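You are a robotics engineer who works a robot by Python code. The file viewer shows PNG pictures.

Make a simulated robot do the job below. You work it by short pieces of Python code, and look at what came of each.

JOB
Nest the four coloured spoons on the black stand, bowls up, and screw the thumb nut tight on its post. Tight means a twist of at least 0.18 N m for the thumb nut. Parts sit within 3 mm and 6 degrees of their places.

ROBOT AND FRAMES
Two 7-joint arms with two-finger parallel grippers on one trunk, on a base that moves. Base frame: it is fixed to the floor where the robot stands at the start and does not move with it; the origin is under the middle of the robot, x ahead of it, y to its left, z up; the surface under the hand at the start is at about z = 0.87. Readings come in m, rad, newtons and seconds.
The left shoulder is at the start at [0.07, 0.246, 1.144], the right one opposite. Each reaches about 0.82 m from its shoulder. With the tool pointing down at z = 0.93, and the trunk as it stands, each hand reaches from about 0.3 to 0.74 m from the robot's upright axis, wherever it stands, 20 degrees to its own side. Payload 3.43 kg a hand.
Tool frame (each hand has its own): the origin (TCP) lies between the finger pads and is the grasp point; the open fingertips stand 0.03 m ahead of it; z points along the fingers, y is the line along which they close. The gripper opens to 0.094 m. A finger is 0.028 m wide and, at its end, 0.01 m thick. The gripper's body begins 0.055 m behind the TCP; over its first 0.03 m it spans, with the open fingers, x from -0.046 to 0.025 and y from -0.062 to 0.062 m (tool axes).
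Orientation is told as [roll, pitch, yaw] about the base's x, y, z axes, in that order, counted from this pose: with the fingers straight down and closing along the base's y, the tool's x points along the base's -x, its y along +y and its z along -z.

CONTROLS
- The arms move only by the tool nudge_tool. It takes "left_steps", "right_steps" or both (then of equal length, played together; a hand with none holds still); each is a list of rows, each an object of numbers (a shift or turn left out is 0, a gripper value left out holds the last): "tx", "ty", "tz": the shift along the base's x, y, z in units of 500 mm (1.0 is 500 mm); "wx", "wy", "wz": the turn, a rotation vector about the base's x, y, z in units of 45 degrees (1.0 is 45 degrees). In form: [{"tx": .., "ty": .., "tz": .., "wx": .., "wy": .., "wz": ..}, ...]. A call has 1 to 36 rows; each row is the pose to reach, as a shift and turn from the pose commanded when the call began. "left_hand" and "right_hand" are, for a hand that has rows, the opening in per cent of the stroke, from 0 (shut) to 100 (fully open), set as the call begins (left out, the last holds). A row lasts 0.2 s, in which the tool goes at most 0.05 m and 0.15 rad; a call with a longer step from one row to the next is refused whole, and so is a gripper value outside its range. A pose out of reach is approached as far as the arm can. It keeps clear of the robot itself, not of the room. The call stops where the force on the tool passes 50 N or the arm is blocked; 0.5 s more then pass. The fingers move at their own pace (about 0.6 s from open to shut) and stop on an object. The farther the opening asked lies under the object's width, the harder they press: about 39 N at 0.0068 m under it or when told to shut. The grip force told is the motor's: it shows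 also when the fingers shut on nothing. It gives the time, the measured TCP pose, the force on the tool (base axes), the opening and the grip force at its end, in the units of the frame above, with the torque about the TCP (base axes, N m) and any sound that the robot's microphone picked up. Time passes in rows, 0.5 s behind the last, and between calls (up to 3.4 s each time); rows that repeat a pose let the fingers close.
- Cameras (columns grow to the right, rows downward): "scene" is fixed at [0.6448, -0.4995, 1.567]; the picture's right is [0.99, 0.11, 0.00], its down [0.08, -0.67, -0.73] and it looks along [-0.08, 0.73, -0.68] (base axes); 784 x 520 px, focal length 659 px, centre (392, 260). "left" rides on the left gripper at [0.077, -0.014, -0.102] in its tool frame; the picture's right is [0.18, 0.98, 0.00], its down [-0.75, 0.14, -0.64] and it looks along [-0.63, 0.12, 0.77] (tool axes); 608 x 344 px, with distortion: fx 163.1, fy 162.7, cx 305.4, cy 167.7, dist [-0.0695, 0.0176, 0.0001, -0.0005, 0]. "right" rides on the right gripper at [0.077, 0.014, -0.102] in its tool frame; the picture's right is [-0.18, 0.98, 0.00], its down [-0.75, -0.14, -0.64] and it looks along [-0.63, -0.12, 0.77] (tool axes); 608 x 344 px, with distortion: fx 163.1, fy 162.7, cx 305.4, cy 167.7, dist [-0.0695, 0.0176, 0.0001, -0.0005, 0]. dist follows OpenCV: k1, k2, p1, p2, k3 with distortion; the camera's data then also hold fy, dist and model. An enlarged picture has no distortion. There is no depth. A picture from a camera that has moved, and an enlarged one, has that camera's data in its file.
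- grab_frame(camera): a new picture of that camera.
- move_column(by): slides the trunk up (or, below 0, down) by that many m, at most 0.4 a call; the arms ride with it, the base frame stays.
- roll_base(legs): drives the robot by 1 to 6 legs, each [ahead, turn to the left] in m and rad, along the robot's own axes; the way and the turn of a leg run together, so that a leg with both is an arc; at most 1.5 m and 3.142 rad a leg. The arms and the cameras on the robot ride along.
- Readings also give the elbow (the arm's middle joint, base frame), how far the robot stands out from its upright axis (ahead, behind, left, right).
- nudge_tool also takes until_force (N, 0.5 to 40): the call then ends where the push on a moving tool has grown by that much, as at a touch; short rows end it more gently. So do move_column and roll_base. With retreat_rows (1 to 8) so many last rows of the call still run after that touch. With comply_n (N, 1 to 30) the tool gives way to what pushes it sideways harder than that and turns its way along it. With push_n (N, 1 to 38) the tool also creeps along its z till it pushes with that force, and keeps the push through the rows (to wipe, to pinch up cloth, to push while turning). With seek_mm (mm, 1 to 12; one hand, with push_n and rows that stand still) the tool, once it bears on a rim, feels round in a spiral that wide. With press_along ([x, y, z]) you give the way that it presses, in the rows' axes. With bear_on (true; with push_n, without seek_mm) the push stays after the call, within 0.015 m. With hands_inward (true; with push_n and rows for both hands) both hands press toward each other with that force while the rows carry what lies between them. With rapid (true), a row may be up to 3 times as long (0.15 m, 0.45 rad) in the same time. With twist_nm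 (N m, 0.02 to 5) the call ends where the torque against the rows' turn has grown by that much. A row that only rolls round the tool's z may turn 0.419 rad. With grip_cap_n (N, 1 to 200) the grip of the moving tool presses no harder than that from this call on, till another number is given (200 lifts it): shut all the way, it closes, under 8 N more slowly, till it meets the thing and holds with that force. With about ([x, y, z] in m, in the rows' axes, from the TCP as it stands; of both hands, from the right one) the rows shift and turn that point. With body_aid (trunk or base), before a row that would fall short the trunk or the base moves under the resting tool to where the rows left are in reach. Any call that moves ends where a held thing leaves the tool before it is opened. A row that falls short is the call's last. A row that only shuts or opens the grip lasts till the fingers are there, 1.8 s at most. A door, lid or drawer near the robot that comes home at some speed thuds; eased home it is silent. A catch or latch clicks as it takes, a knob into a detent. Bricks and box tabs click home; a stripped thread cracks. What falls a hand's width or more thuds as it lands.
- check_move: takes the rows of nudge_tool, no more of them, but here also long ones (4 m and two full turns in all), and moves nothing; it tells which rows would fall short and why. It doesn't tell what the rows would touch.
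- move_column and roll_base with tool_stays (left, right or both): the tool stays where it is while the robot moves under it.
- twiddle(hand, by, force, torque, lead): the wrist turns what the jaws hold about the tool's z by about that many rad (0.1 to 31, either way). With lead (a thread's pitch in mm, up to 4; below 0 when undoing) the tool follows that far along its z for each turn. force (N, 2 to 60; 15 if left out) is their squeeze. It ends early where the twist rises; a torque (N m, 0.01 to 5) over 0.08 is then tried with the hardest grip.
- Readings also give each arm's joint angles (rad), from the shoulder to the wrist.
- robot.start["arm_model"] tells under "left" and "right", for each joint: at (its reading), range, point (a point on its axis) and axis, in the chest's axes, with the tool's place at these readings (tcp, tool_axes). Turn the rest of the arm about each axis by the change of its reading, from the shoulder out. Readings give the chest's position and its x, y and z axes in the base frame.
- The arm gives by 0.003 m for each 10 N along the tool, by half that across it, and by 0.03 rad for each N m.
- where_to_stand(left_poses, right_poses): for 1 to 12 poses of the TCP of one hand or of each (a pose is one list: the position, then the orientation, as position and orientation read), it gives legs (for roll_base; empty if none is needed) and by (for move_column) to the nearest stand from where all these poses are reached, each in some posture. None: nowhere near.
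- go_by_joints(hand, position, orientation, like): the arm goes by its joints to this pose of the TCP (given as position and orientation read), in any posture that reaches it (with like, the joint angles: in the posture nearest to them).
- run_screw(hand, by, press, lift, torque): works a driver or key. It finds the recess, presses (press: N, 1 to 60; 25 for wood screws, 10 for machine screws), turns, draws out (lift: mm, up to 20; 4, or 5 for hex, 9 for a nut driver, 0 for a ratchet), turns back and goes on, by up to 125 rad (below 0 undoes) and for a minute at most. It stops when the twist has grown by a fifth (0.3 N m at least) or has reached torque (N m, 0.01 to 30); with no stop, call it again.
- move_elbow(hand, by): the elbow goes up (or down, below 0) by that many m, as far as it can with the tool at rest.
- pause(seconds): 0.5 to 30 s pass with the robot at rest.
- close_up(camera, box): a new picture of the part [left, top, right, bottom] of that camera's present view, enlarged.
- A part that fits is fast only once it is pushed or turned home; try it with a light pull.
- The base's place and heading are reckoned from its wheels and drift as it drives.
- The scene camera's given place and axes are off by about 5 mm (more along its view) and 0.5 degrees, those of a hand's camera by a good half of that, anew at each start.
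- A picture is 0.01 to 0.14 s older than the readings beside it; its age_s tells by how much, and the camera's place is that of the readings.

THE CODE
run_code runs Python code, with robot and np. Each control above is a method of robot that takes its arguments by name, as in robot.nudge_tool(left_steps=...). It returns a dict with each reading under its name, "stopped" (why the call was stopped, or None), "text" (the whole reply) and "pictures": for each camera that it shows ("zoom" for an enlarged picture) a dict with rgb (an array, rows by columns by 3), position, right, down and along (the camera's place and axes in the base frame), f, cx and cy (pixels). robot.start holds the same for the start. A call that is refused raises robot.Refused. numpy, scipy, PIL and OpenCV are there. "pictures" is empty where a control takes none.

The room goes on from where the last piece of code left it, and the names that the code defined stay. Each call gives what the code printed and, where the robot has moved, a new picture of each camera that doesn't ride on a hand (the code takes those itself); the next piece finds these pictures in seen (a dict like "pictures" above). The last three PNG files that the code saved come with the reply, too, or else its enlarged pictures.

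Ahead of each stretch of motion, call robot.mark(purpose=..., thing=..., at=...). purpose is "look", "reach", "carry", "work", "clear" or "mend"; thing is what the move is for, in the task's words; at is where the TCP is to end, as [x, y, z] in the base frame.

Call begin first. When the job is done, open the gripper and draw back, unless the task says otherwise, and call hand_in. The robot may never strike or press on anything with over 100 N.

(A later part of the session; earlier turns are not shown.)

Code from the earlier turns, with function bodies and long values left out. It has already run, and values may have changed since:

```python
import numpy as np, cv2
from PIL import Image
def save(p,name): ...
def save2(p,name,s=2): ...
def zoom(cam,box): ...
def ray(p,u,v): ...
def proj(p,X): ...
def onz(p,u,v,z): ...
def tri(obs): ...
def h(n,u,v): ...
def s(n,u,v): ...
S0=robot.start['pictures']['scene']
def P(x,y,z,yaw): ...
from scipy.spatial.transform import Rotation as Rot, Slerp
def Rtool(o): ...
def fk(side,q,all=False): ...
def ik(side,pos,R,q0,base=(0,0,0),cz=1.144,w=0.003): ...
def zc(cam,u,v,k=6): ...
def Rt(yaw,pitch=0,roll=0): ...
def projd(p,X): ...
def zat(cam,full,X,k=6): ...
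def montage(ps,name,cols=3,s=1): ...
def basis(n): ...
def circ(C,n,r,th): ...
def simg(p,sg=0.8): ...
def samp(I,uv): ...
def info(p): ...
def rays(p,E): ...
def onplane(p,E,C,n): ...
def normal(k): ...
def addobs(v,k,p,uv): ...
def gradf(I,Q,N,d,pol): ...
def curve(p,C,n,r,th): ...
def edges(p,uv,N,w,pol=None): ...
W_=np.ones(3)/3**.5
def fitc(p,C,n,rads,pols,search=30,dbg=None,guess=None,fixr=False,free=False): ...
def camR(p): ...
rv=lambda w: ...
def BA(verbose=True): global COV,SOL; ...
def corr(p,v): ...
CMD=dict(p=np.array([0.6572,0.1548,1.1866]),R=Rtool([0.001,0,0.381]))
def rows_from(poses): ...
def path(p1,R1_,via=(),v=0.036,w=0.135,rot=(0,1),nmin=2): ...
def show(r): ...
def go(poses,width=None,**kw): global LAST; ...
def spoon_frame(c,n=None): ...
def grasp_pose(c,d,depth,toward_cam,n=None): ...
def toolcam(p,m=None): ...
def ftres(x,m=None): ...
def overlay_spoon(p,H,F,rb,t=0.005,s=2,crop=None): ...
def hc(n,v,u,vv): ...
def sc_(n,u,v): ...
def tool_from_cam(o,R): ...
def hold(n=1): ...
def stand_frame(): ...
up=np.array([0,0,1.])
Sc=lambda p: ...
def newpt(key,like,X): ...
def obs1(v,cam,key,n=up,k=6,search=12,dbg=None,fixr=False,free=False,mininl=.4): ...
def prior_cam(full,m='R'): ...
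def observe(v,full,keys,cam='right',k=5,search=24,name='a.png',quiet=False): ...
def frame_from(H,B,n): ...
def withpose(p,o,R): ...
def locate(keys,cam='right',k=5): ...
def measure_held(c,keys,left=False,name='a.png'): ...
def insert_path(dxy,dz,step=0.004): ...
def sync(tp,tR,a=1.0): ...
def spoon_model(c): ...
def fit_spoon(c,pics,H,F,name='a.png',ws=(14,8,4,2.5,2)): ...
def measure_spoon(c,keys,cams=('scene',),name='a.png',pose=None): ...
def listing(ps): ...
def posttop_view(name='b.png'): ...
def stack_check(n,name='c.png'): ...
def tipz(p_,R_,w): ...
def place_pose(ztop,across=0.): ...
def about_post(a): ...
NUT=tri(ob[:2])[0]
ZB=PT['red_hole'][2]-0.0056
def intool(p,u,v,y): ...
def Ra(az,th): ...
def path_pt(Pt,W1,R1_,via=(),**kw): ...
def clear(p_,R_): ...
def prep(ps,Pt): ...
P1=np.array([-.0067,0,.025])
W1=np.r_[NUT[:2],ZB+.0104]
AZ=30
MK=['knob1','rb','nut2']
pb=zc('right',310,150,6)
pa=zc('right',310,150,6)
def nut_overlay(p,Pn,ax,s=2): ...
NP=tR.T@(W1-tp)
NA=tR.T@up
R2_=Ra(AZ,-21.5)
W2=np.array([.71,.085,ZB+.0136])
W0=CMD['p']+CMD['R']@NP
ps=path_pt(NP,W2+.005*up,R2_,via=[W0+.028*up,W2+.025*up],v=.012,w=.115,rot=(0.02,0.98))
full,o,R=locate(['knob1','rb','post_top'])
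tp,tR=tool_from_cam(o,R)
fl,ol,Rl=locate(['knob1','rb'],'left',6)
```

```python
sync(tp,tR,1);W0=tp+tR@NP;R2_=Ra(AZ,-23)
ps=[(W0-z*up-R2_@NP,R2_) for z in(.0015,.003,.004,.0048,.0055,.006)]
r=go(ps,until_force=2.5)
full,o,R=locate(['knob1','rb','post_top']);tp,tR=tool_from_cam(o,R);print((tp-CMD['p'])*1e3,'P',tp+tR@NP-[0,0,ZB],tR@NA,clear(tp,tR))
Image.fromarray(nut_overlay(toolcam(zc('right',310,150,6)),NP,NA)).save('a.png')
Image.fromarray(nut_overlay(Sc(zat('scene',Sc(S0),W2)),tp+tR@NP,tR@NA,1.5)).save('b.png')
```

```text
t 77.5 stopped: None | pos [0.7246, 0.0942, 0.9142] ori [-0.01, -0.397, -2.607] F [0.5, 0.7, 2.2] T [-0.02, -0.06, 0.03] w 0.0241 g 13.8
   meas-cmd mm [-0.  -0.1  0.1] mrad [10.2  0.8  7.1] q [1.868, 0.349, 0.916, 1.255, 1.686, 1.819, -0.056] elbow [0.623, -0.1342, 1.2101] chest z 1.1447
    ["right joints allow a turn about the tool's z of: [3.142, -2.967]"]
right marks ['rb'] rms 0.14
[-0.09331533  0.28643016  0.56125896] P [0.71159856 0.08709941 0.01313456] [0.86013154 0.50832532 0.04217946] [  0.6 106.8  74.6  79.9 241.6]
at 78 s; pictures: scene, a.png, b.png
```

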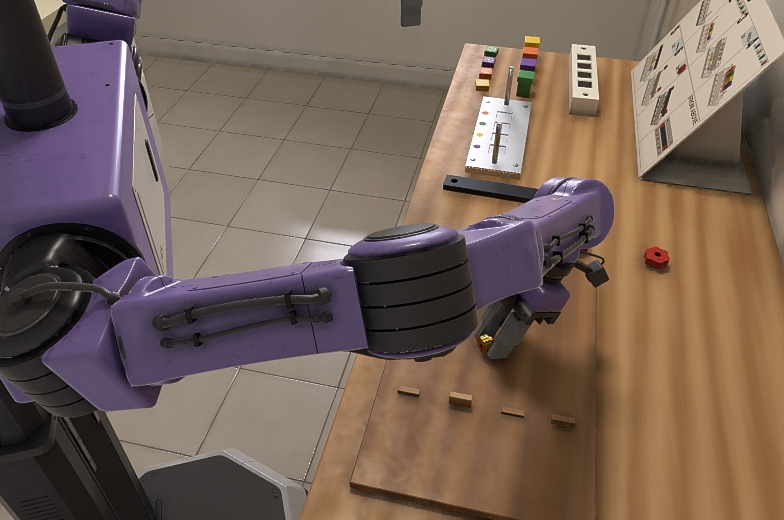

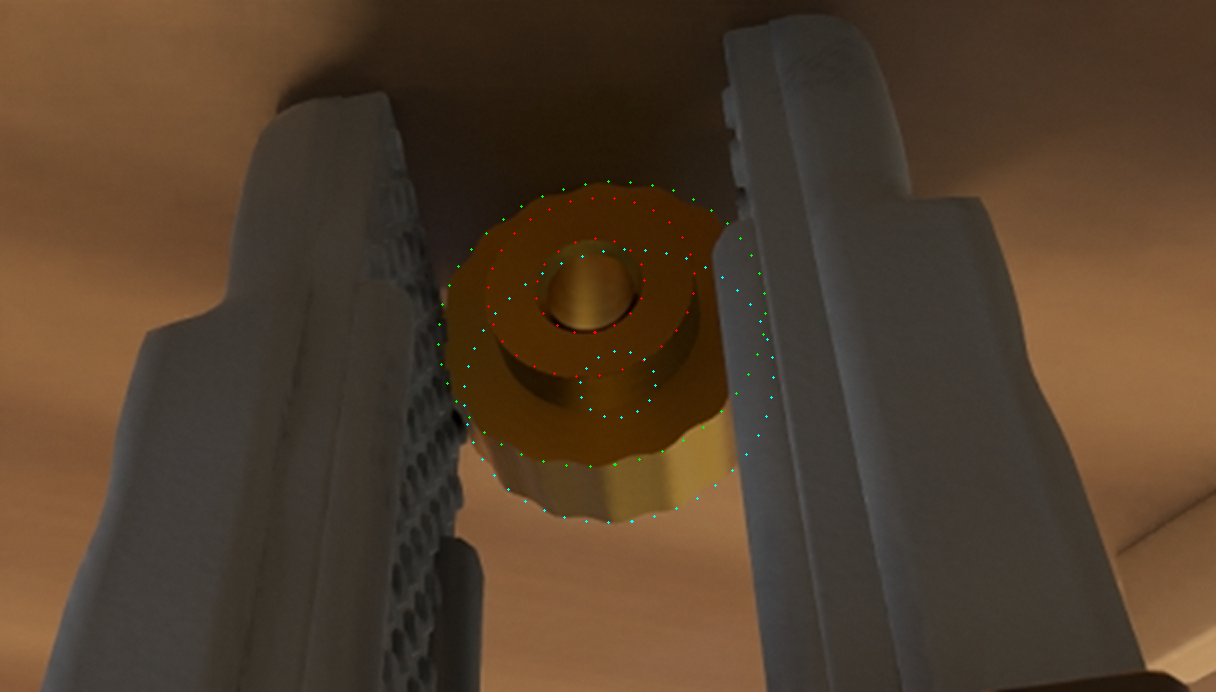

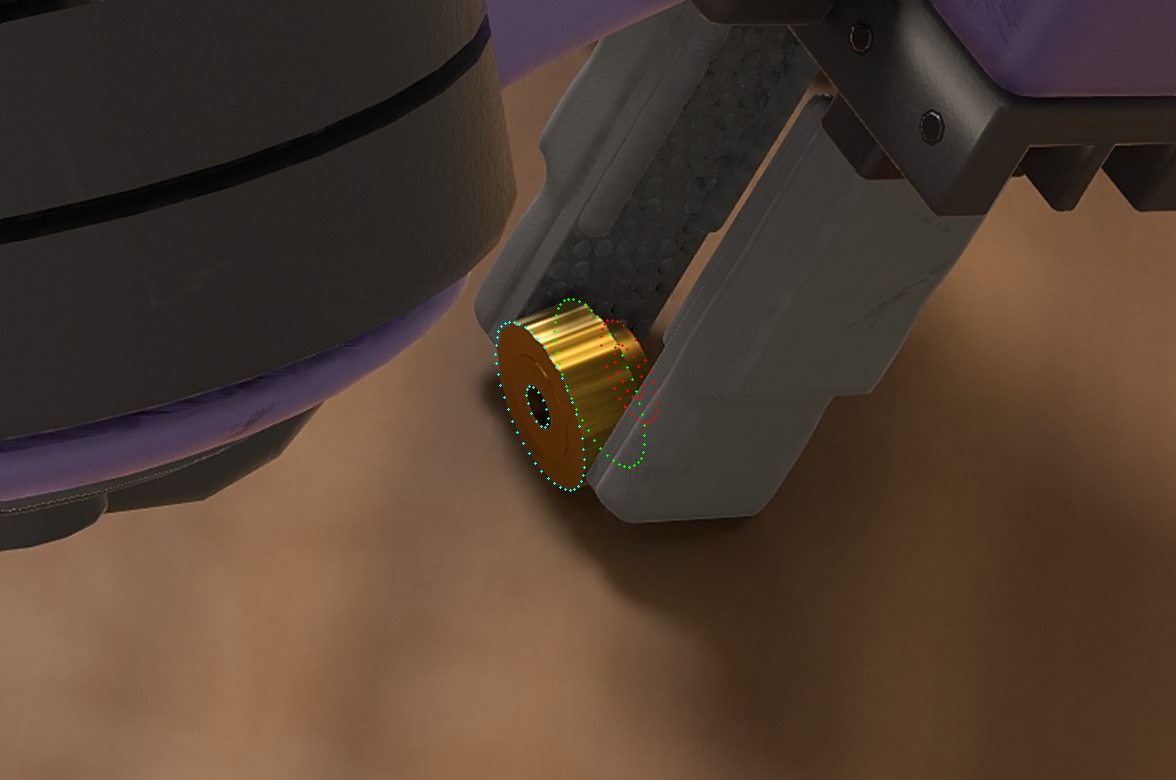

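```python
WN=tp+tR@NP;AN=tR@NA
r=go(hold(1),width=.037)
full,o,R=locate(['knob1','rb','post_top']);tp,tR=tool_from_cam(o,R);print((tp-CMD['p'])*1e3,clear(tp,tR))
AN[2]=0;AN/=np.linalg.norm(AN);WN[2]=ZB+.0128
Image.fromarray(nut_overlay(toolcam(zc('right',310,150,6)),tR.T@(WN-tp),tR.T@AN)).save('a.png')
Image.fromarray(nut_overlay(Sc(zat('scene',Sc(S0),W2)),WN,AN,1.5)).save('b.png')
```

```text
t 78.1 stopped: None | pos [0.7246, 0.0947, 0.9142] ori [-0.006, -0.397, -2.609] F [0.0, 1.0, 3.0] T [-0.06, -0.05, -0.02] w 0.0371 g 0.1
   meas-cmd mm [-0.   0.4  0.1] mrad [ 7.  -1.   6.7] q [1.868, 0.347, 0.916, 1.255, 1.686, 1.819, -0.054] elbow [0.6223, -0.1381, 1.21] chest z 1.1447
    ['right_mean force: [-0.06, -0.19, 2.42]', "right joints allow a turn about the tool's z of: [3.142, -2.967]"]
right marks ['rb'] rms 0.59
[0.25488793 0.48416164 0.72641305] [  0.8 107.1  74.9  80.1 241.7]
at 78 s; pictures: scene, a.png, b.png
```

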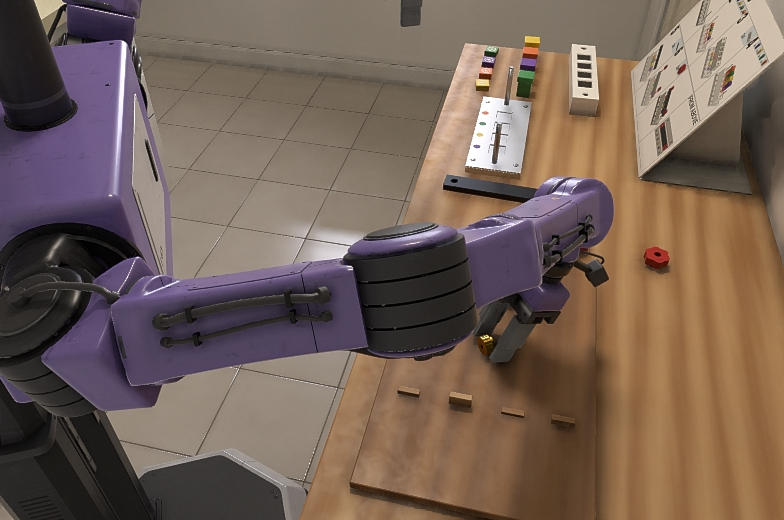

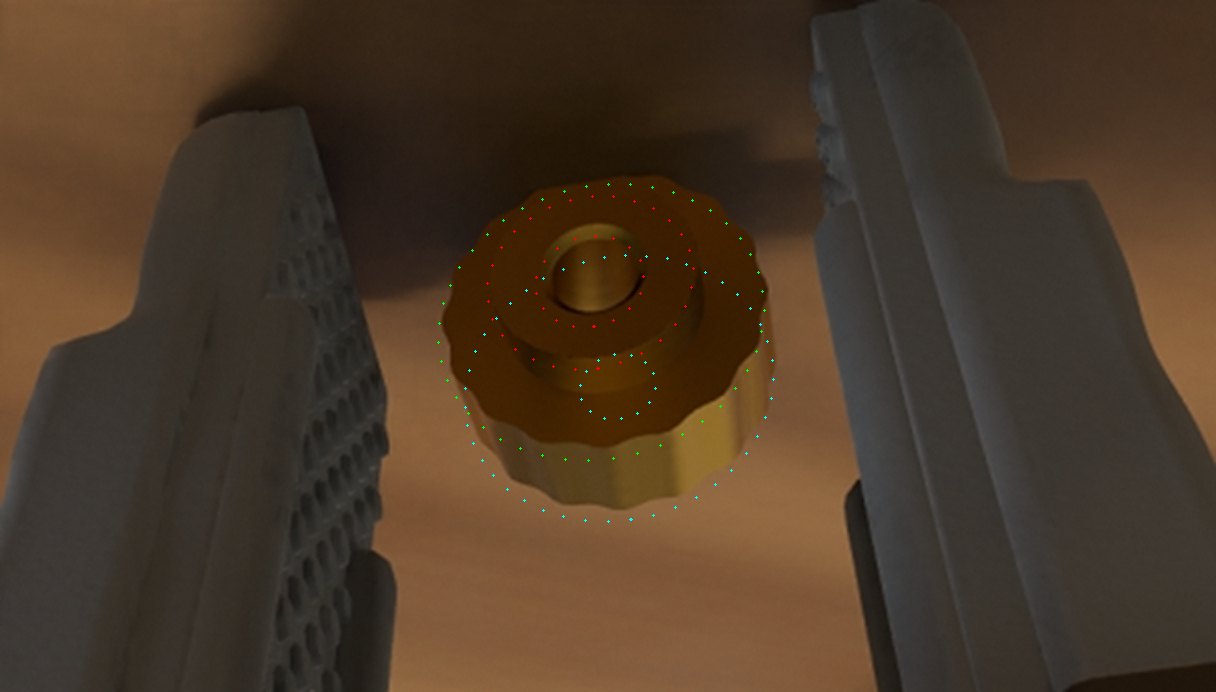

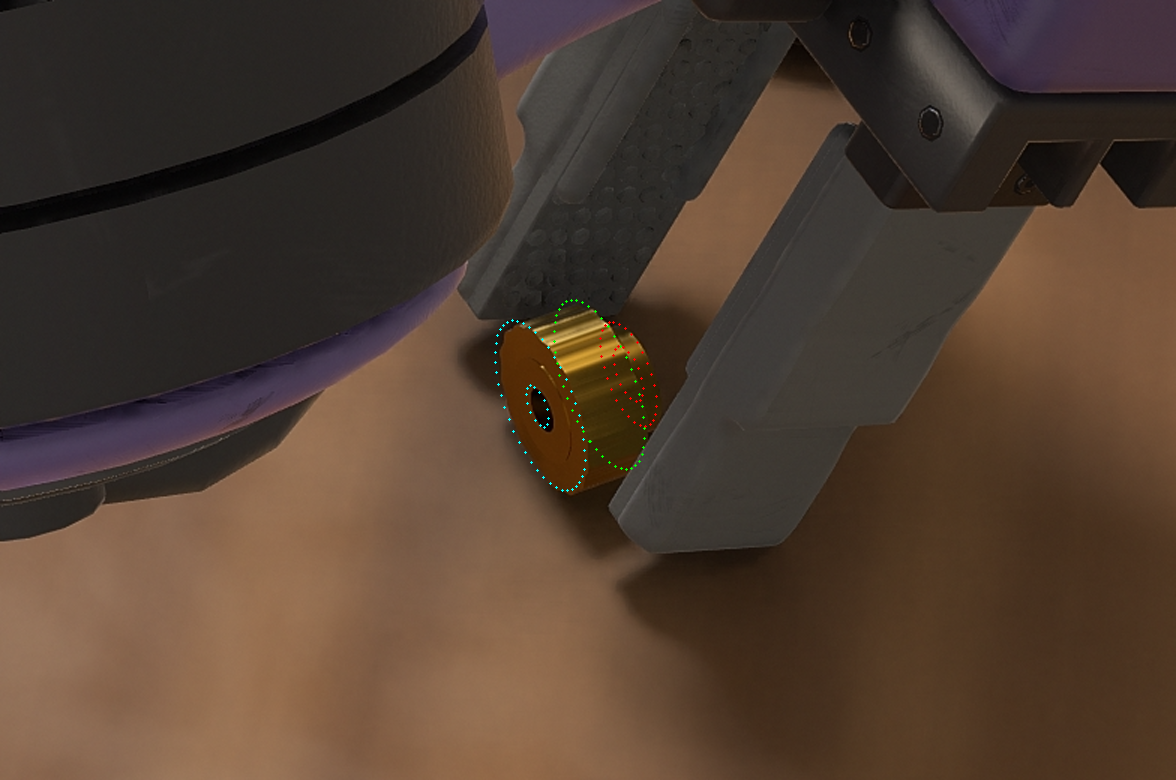

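```python
WN=WN+.0006*AN-.0009*up;WT=WN-.0104*AN
sync(tp,tR,.3)
P2=np.array([-.014+.0086,0,.03-.0065]);W0=CMD['p']+CMD['R']@P2;AZ=30.5
ps=path_pt(P2,WT+.006*up,Ra(AZ,65),via=[W0+.016*up,WT+.014*up],v=.008,w=.115,rot=(0.02,0.98));prep(ps,P2)
robot.mark(purpose='mend',thing='thumb nut',at=(WT-Ra(AZ,65)@P2).tolist())
r=go(ps,width=.044)
full,o,R=locate(['knob1','rb','post_top']);tp,tR=tool_from_cam(o,R);print((tp-CMD['p'])*1e3,clear(tp,tR),tR.T@(WT-tp)*1e3)
Image.fromarray(nut_overlay(toolcam(zc('right',310,150,6)),tR.T@(WN-tp),tR.T@AN)).save('a.png')
fl,ol,Rl=locate(['knob1','rb'],'left',6)
Image.fromarray(nut_overlay(withpose(zat('left',withpose(fl,ol,Rl),W2),ol,Rl),WN,AN)).save('c.png')
```

```text
[0.712 0.087 0.898] [  4.  110.   78.7  84.6 245. ]
[0.712 0.087 0.901] [  8.7 112.2  86.7  99.6 250.3]
[0.711 0.087 0.903] [ 12.3 111.9  93.8 115.1 252.1]
[0.71  0.086 0.904] [ 15.4 109.8  99.2 128.7 250.5]
[0.71  0.086 0.905] [ 17.3 106.3 101.9 140.7 245.9]
[0.709 0.086 0.905] [ 16.9 101.6  99.5 151.1 238.3]
[0.709 0.085 0.906] [ 16.4  95.8  96.  159.8 228. ]
[0.708 0.085 0.906] [ 15.8  88.9  91.5 166.7 215.2]
[0.707 0.084 0.906] [ 15.1  81.2  86.1 171.8 200. ]
[0.707 0.084 0.905] [ 14.5  72.6  79.8 175.  182.5]
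[0.706 0.084 0.905] [ 13.8  63.4  72.7 176.3 163.1]
[0.705 0.083 0.905] [ 13.   53.5  64.9 175.6 141.8]
[0.705 0.083 0.904] [ 12.2  43.   56.3 172.9 118.9]
[0.704 0.083 0.903] [ 11.1  31.9  47.  168.1  94.5]
[0.703 0.082 0.901] [  9.7  22.1  38.6 162.2  73.3]
[0.703 0.082 0.899] [  7.4  16.4  33.3 157.8  62.9]
every row is in reach
t 82.0 stopped: None | pos [0.6862, 0.0719, 0.9138] ori [0.004, 1.131, -2.601] F [-0.6, -0.8, 0.5] T [-0.01, 0.02, 0.0] w 0.044 g 0.1
   meas-cmd mm [-0.6 -0.6  0.3] mrad [-3.2  2.1  4.6] q [1.904, 0.845, 0.677, 2.382, -0.452, 1.403, 1.665] elbow [0.6029, -0.2806, 1.1902] chest z 1.1443
    ["right joints allow a turn about the tool's z of: [1.745, -2.793]"]
right marks ['knob1', 'rb', 'post_top'] rms 7.72
[ -3.20403161 -11.56066567   3.00504783] [  9.7  19.9  36.1 161.   67.9] [-9.61561503 -7.67838316 35.35755251]
left marks ['knob1', 'rb'] rms 0.24
at 82 s; pictures: scene, a.png, c.png
```

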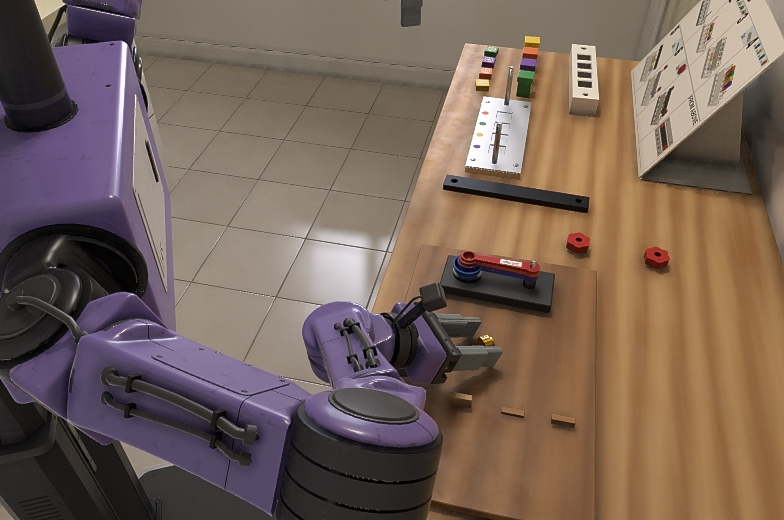

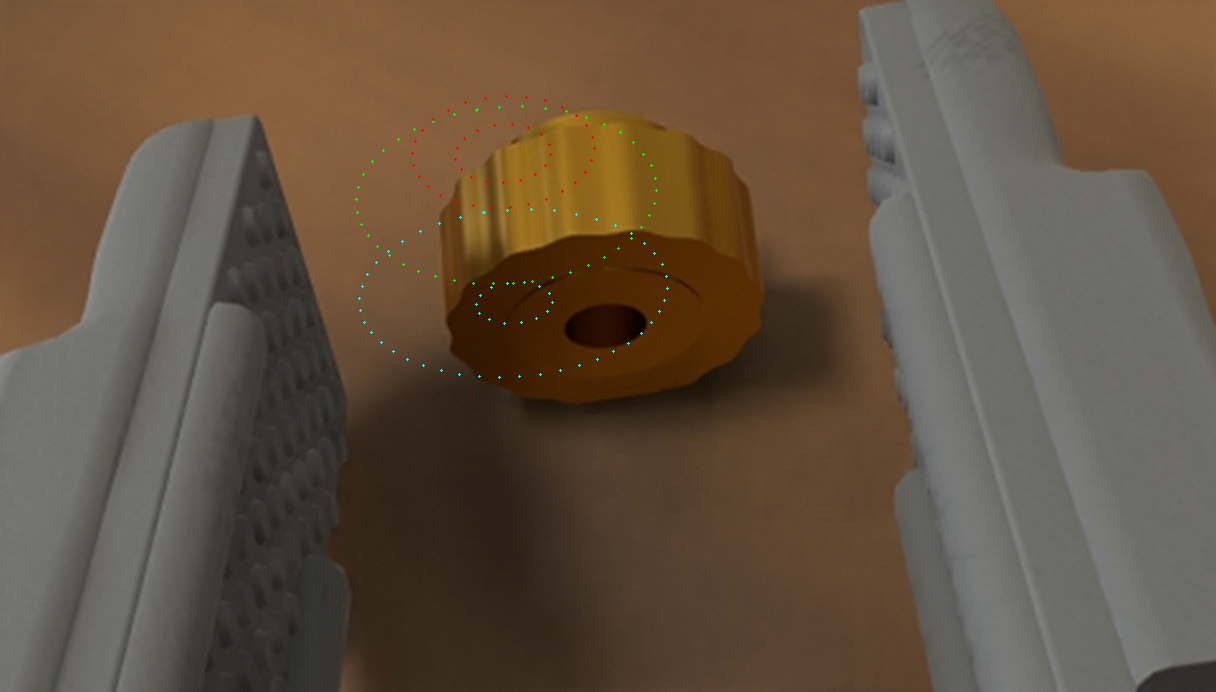

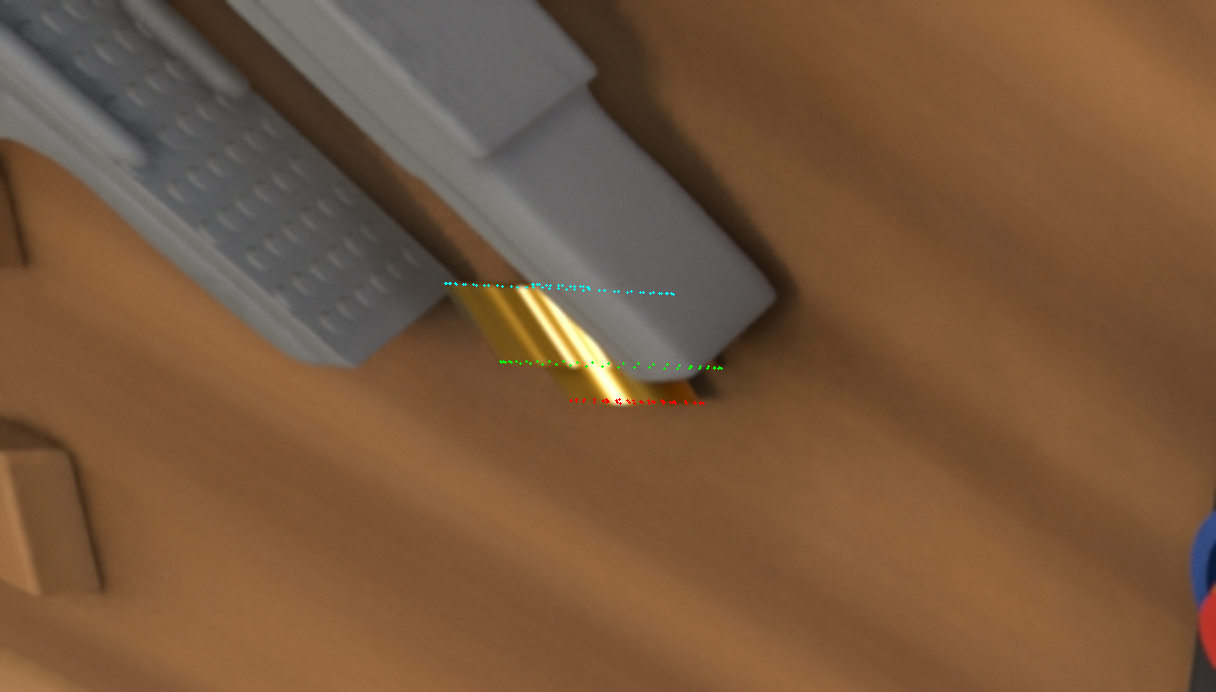

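```python
full,o,R=locate(['knob1','rb']);tp,tR=tool_from_cam(o,R);print((tp-CMD['p'])*1e3,clear(tp,tR),tR.T@(WT-tp)*1e3)
assert np.linalg.norm(tp-CMD['p'])<.003
sync(tp,tR,.8)
r=go(path_pt(P2,WT,Ra(AZ,65),v=.005),until_force=4)
full,o,R=locate(['knob1','rb']);tp,tR=tool_from_cam(o,R);print((tp-CMD['p'])*1e3,clear(tp,tR),tR.T@(WT-tp)*1e3)
Image.fromarray(nut_overlay(toolcam(zc('right',310,150,6)),tR.T@(WN-tp),tR.T@AN)).save('a.png')
```

```text
right marks ['knob1', 'rb'] rms 0.73
[-2.34254391 -1.79710938 -0.23641806] [  7.   16.3  33.1 157.7  63.1] [-9.32298181 -0.3447597  28.61223029]
t 83.0 stopped: None | pos [0.6887, 0.0731, 0.9075] ori [0.004, 1.132, -2.601] F [0.2, 0.5, 1.7] T [0.04, 0.0, 0.02] w 0.044 g 0.0
   meas-cmd mm [1.9 0.6 0. ] mrad [-2.7  1.3  4.6] q [1.881, 0.831, 0.681, 2.36, -0.466, 1.403, 1.677] elbow [0.6081, -0.2756, 1.1853] chest z 1.1444
    ["right joints allow a turn about the tool's z of: [1.745, -2.793]"]
right marks ['rb'] rms 0.96
[ 0.22369476  0.38045248 -0.54461272] [  0.7   9.9  26.7 151.3  56.6] [-5.04382744  0.25768044 22.92536122]
at 83 s; pictures: scene, a.png
```

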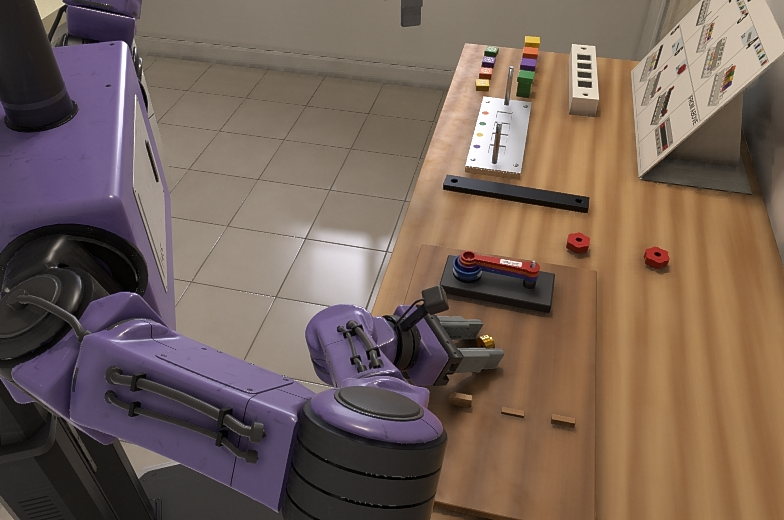

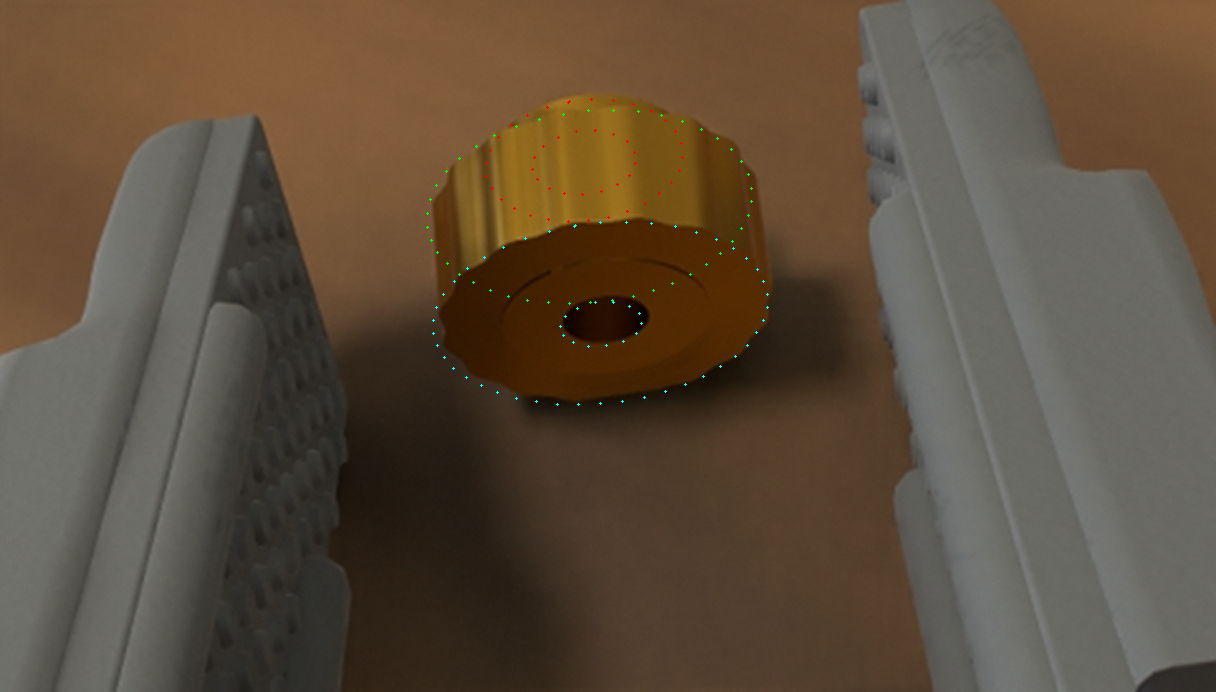

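```python
sync(tp,tR,.8);NP=tR.T@(WN-tp)*[1,0,1];NA=tR.T@AN
r=go(hold(1),width=0,grip_cap_n=16)
a_=nut_overlay(toolcam(zc('right',310,150,6)),NP,NA)
assert .022<r['right_width']<.027
R2_=Ra(AZ,-23);W2=np.array([.725,.08,ZB+.005]);W0=CMD['p']+CMD['R']@NP
ps=path_pt(NP,W2+.006*up,R2_,via=[W0+.018*up,W2+.022*up],v=.01,w=.115,rot=(0.02,0.98));prep(ps,NP)
robot.mark(purpose='mend',thing='thumb nut',at=(W2-R2_@NP).tolist())
r=go(ps)
full,o,R=locate(['knob1','rb']);tp,tR=tool_from_cam(o,R);print((tp-CMD['p'])*1e3,'P',tp+tR@NP-[0,0,ZB],tR@NA,clear(tp,tR))
montage([a_,nut_overlay(toolcam(zc('right',310,150,6)),NP,NA)],'a.png',cols=1)
Image.fromarray(nut_overlay(Sc(zat('scene',Sc(S0),W2+.01*up)),tp+tR@NP,tR@NA,1.5)).save('b.png')
```

```text
t 84.4 stopped: None | pos [0.6884, 0.0728, 0.9073] ori [0.001, 1.142, -2.605] F [-0.4, 0.0, 2.0] T [0.02, -0.01, 0.02] w 0.0245 g 14.9
   meas-cmd mm [1.4 0.  0.3] mrad [ 5.5 -6.6  0.2] q [1.876, 0.829, 0.679, 2.358, -0.483, 1.41, 1.682] elbow [0.6093, -0.2767, 1.1846] chest z 1.1436
    ['right_mean force: [-0.54, -0.28, 3.29]', "right joints allow a turn about the tool's z of: [1.745, -2.793]"]
[0.712 0.087 0.897] [  5.2  16.3  32.8 157.   65.6]
[0.713 0.087 0.9  ] [  9.4  28.9  44.2 165.8  89.7]
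[0.714 0.086 0.902] [ 12.5  42.   55.6 172.9 116.4]
[0.715 0.086 0.904] [ 14.8  54.1  65.8 177.3 141.1]
[0.716 0.085 0.904] [ 16.8  65.4  75.  179.5 163.9]
[0.717 0.085 0.905] [ 18.6  75.9  83.3 179.5 184.7]
[0.718 0.084 0.905] [ 20.2  85.5  90.7 177.4 203.4]
[0.718 0.084 0.905] [ 21.6  94.1  97.  173.2 219.7]
[0.719 0.083 0.905] [ 22.9 101.7 102.2 167.  233.5]
[0.72  0.083 0.904] [ 23.9 108.1 106.3 158.9 244.5]
[0.721 0.082 0.904] [ 24.7 113.3 109.2 149.  252.7]
[0.722 0.082 0.903] [ 23.2 117.1 107.2 137.2 257.8]
[0.723 0.081 0.901] [ 20.1 119.4 101.8 123.6 259.6]
[0.724 0.081 0.899] [ 16.4 119.7  94.8 108.1 258. ]
[0.725 0.08  0.896] [ 11.8 117.6  86.8  93.2 252.9]
[0.725 0.08  0.892] [  7.4 113.7  81.4  85.9 248.1]
every row is in reach
t 88.1 stopped: None | pos [0.7393, 0.0871, 0.9204] ori [0.001, -0.401, -2.611] F [0.3, -0.5, -0.8] T [0.02, 0.01, -0.02] w 0.0244 g 14.3
   meas-cmd mm [ 2.9  0.4 -0.9] mrad [-0.6 -0.8 -1.3] q [1.906, 0.319, 0.841, 1.213, 1.747, 1.822, -0.117] elbow [0.6211, -0.1333, 1.2201] chest z 1.1431
    ["right joints allow a turn about the tool's z of: [3.142, -2.793]"]
right marks ['rb'] rms 0.41
[ 1.49345393 -0.08606845 -0.69440374] P [0.72655938 0.07989489 0.01028457] [ 0.03504467  0.01467416 -0.99927801] [  6.7 113.   80.6  85.4 247.4]
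at 88 s; pictures: scene, a.png, b.png
```

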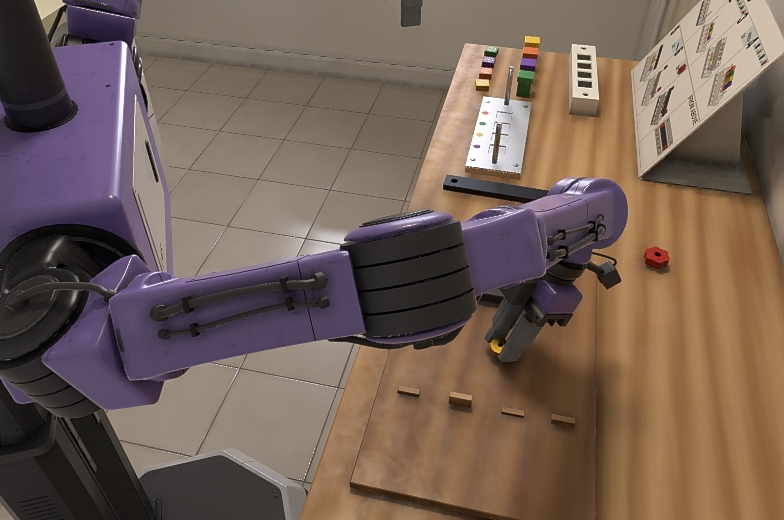

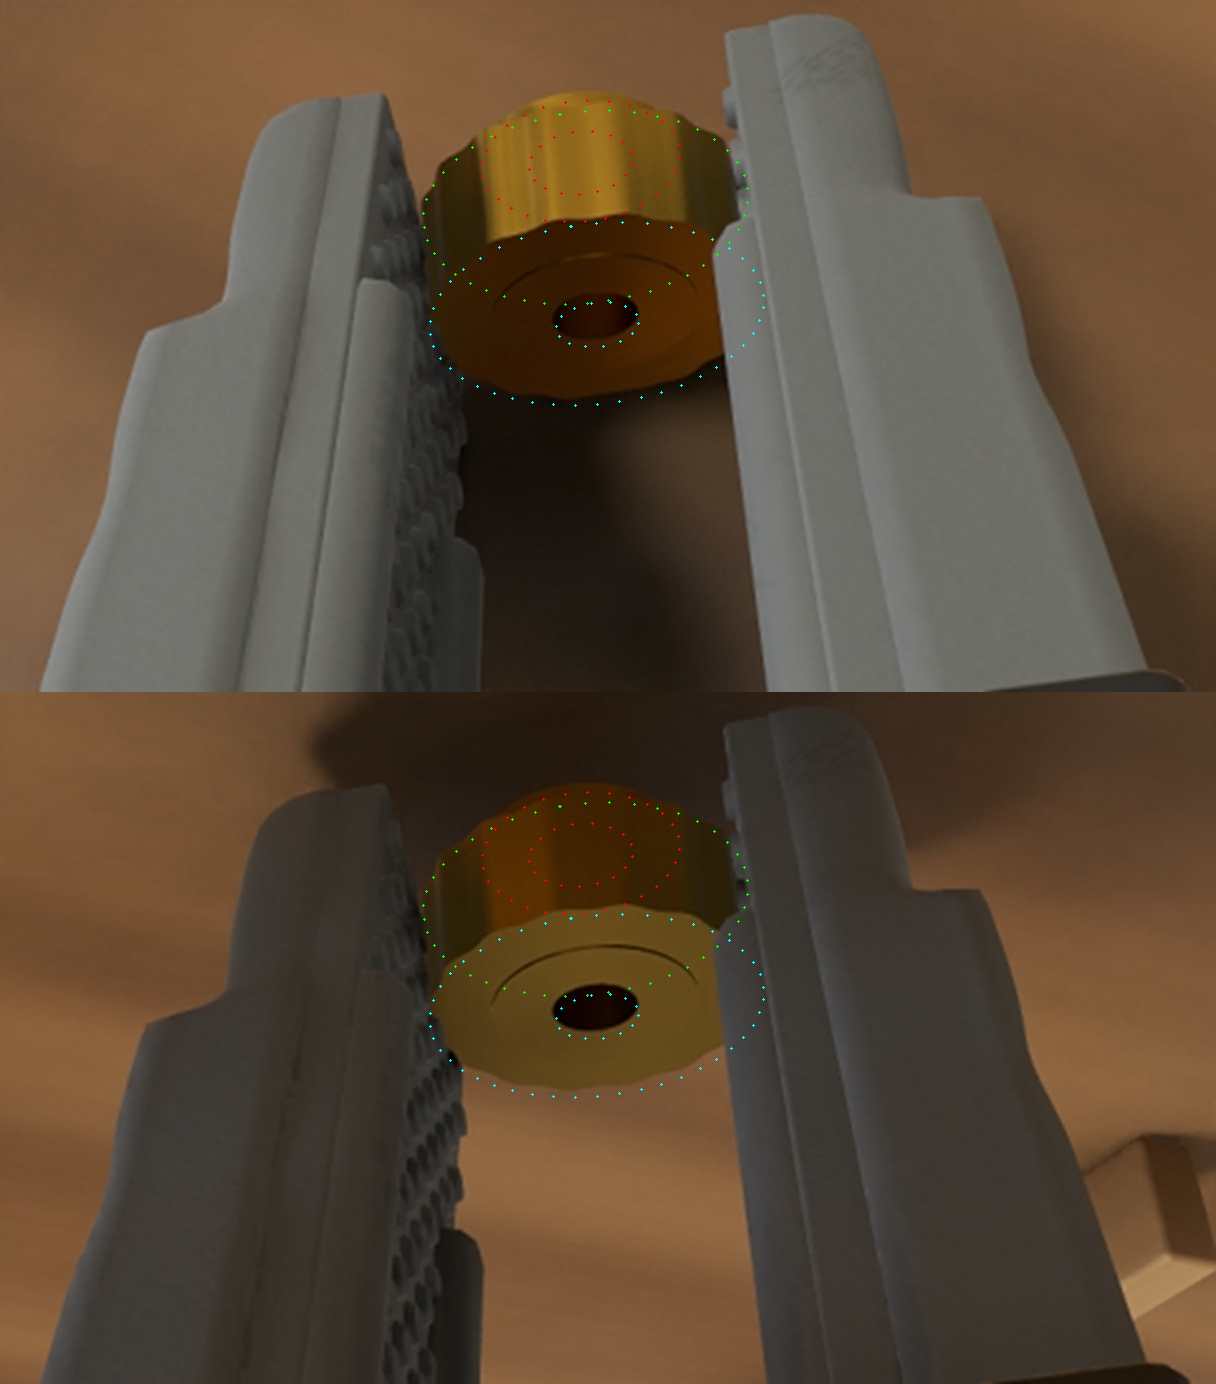

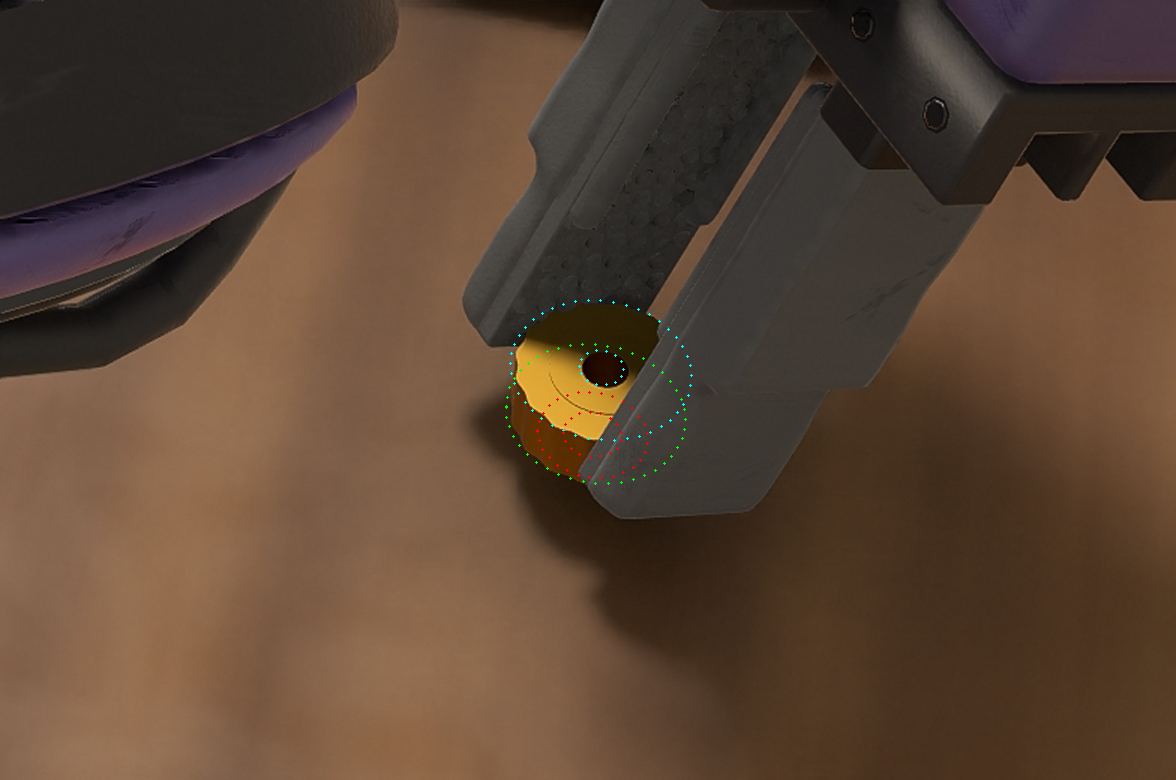

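```python
sync(tp,tR,1)
ps=[(CMD['p']-z*up,CMD['R'].copy()) for z in(.002,.0038,.0048,.0054)]
r=go(ps,until_force=2.5)
r=go(hold(1),width=.04)
def nut_where(X,marks=('knob1','rb'),cams=('scene','right','left'),name='a.png',search=15):
    full,o,R=locate(list(marks));fl,ol,Rl=locate(['knob1','rb'],'left',6);dbg=[];ob=[];ns=[]
    for cam,fu,oo,R_ in(('scene',S0,*SOL['cams']['S']),('right',full,o,R),('left',fl,ol,Rl)):
        if cam not in cams: continue
        p=withpose(zat(cam,withpose(fu,oo,R_),X),oo,R_);f=fitc(p,X,up,[.0033],[W_],dbg=dbg,free=True,search=search)
        if f is None: continue
        print(cam,np.round(f['C']*1e3,2),np.round(f['n'],3),np.round(f['r']*1e3,2),round(f['inl'],2))
        if f['inl']>.7: ob.append((p,*f['uv']))
    montage(dbg,name,s=1.5);X,e=tri(ob) if len(ob)>1 else (None,None);print('nut top',X,e)
    return (X,*tool_from_cam(o,R))
NT,tp,tR=nut_where(np.r_[(CMD['p']+CMD['R']@NP)[:2],ZB+.0154]);print((tp-CMD['p'])*1e3)
save(zat('scene',Sc(S0),W2+.01*up),'b.png')
```

```text
t 89.3 stopped: None | pos [0.7396, 0.0873, 0.9166] ori [0.001, -0.401, -2.611] F [-0.4, -0.5, -0.1] T [0.0, 0.02, 0.02] w 0.0244 g 14.2
   meas-cmd mm [1.7 0.7 1.4] mrad [0.8 1.8 0.5] q [1.895, 0.316, 0.84, 1.204, 1.745, 1.817, -0.115] elbow [0.6189, -0.1317, 1.2137] chest z 1.1432
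    ["right joints allow a turn about the tool's z of: [3.142, -2.793]"]
t 89.8 stopped: None | pos [0.738, 0.0866, 0.9155] ori [0.001, -0.401, -2.612] F [0.1, 0.4, 0.2] T [0.01, 0.0, 0.0] w 0.0404 g 0.1
   meas-cmd mm [ 0.1 -0.   0.3] mrad [ 0.8  1.8 -0.5] q [1.895, 0.318, 0.841, 1.21, 1.745, 1.815, -0.113] elbow [0.6221, -0.13, 1.2125] chest z 1.1431
    ['right_mean force: [0.18, 0.17, 0.22]', "right joints allow a turn about the tool's z of: [3.142, -2.793]"]
right marks ['rb'] rms 0.6
left marks ['knob1', 'rb'] rms 0.17
scene [727.91  80.36 896.14] [ 0.001 -0.002  1.   ] [3.28] 1.0
right [728.07  80.6  896.14] [-0.004 -0.001  1.   ] [3.27] 1.0
left [726.93  74.95 896.91] [-0.704 -0.445  0.554] [7.31] 0.35
nut top [0.72791493 0.08050213 0.89600151] [np.float64(0.0), np.float64(0.0)]
[0.1158721  0.34231781 0.58600633]
at 90 s; pictures: scene, a.png, b.png
```

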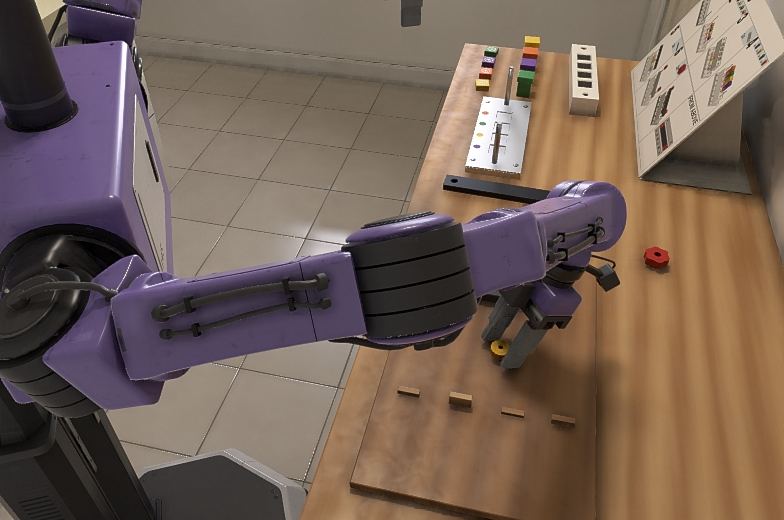

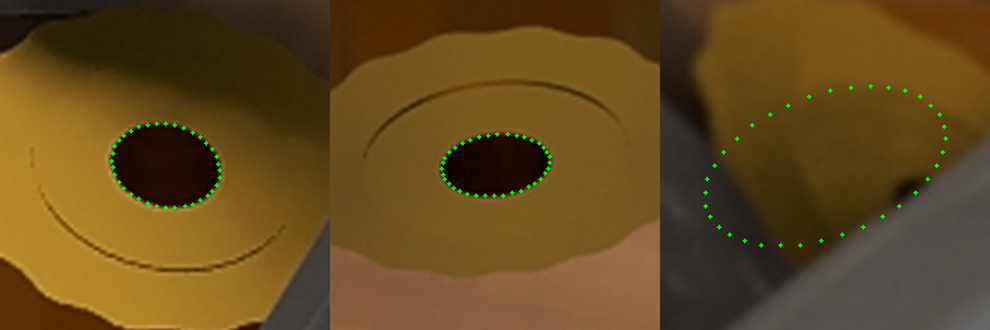

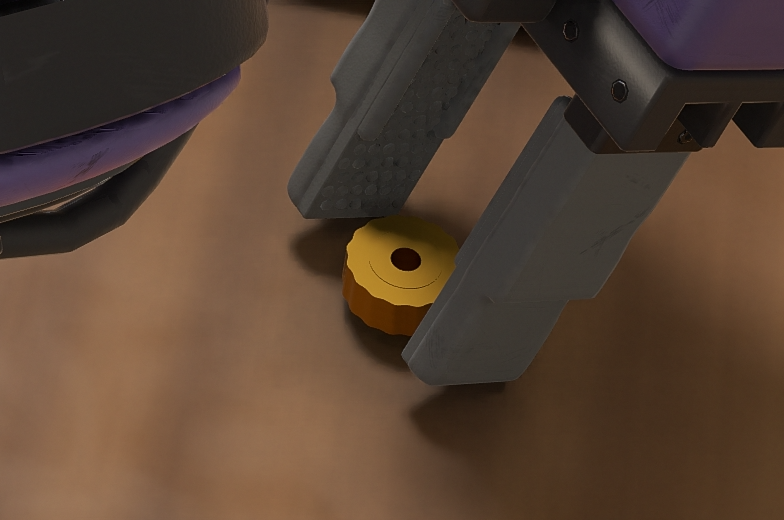

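```python
sync(tp,tR,.5);P3=np.array([0,0,.021]);W0=CMD['p']+CMD['R']@P3
robot.mark(purpose='reach',thing='thumb nut',at=(NT+.021*up).tolist())
ps=path_pt(P3,NT,Ra(40,0),via=[(W0+NT)/2+.006*up],v=.006,w=.09);prep(ps,P3)
r=go(ps)
newpt('nut3','nut',NT)
NT2,tp,tR=nut_where(NT,('knob1','rb','nut3'));print((tp-CMD['p'])*1e3,Rot.from_matrix(tR@CMD['R'].T).as_rotvec()*1e3,tR.T@(NT2-tp)*1e3)
save2(zc('right',305,140,4),'b.png')
```

```text
[0.731 0.082 0.897] [  2.8 108.4  78.2  85.3 244.1]
[0.73  0.082 0.898] [  4.5 108.6  82.   94.  246.2]
[0.73  0.082 0.899] [  6.  107.6  85.9 103.6 247.1]
[0.729 0.081 0.899] [  6.8 105.5  88.7 112.  246. ]
[0.729 0.081 0.898] [  7.  102.2  90.5 119.1 242.9]
[0.728 0.081 0.897] [  6.6  98.6  91.2 124.  239. ]
[0.728 0.081 0.896] [  6.3  96.3  91.3 126.3 236.3]
every row is in reach
t 91.8 stopped: None | pos [0.7276, 0.08, 0.9174] ori [-0.004, 0.004, -2.444] F [-0.2, 0.1, -1.4] T [0.0, 0.02, 0.01] w 0.0404 g 0.1
   meas-cmd mm [-0.3 -0.5  0.4] mrad [ 5.6 -0.5 -0.5] q [2.025, 0.579, 0.89, 1.691, 1.555, 1.333, 0.209] elbow [0.6123, -0.2047, 1.2396] chest z 1.1431
    ["right joints allow a turn about the tool's z of: [2.793, -3.142]"]
right marks ['rb', 'nut3'] rms 0.41
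left marks ['knob1', 'rb'] rms 0.16
scene [727.88  80.47 896.  ] [-0.007  0.002  1.   ] [3.3] 1.0
right [727.97  80.51 896.  ] [ 0.008 -0.002  1.   ] [3.31] 1.0
nut top [0.72791112 0.08049963 0.89594369] [np.float64(0.0), np.float64(0.0)]
[-0.83105874 -0.08384328  0.34625316] [ 6.58482765 -3.2049097  -0.18604544] [ 0.54293292  0.53319267 21.40668128]
at 92 s; pictures: scene, a.png, b.png
```

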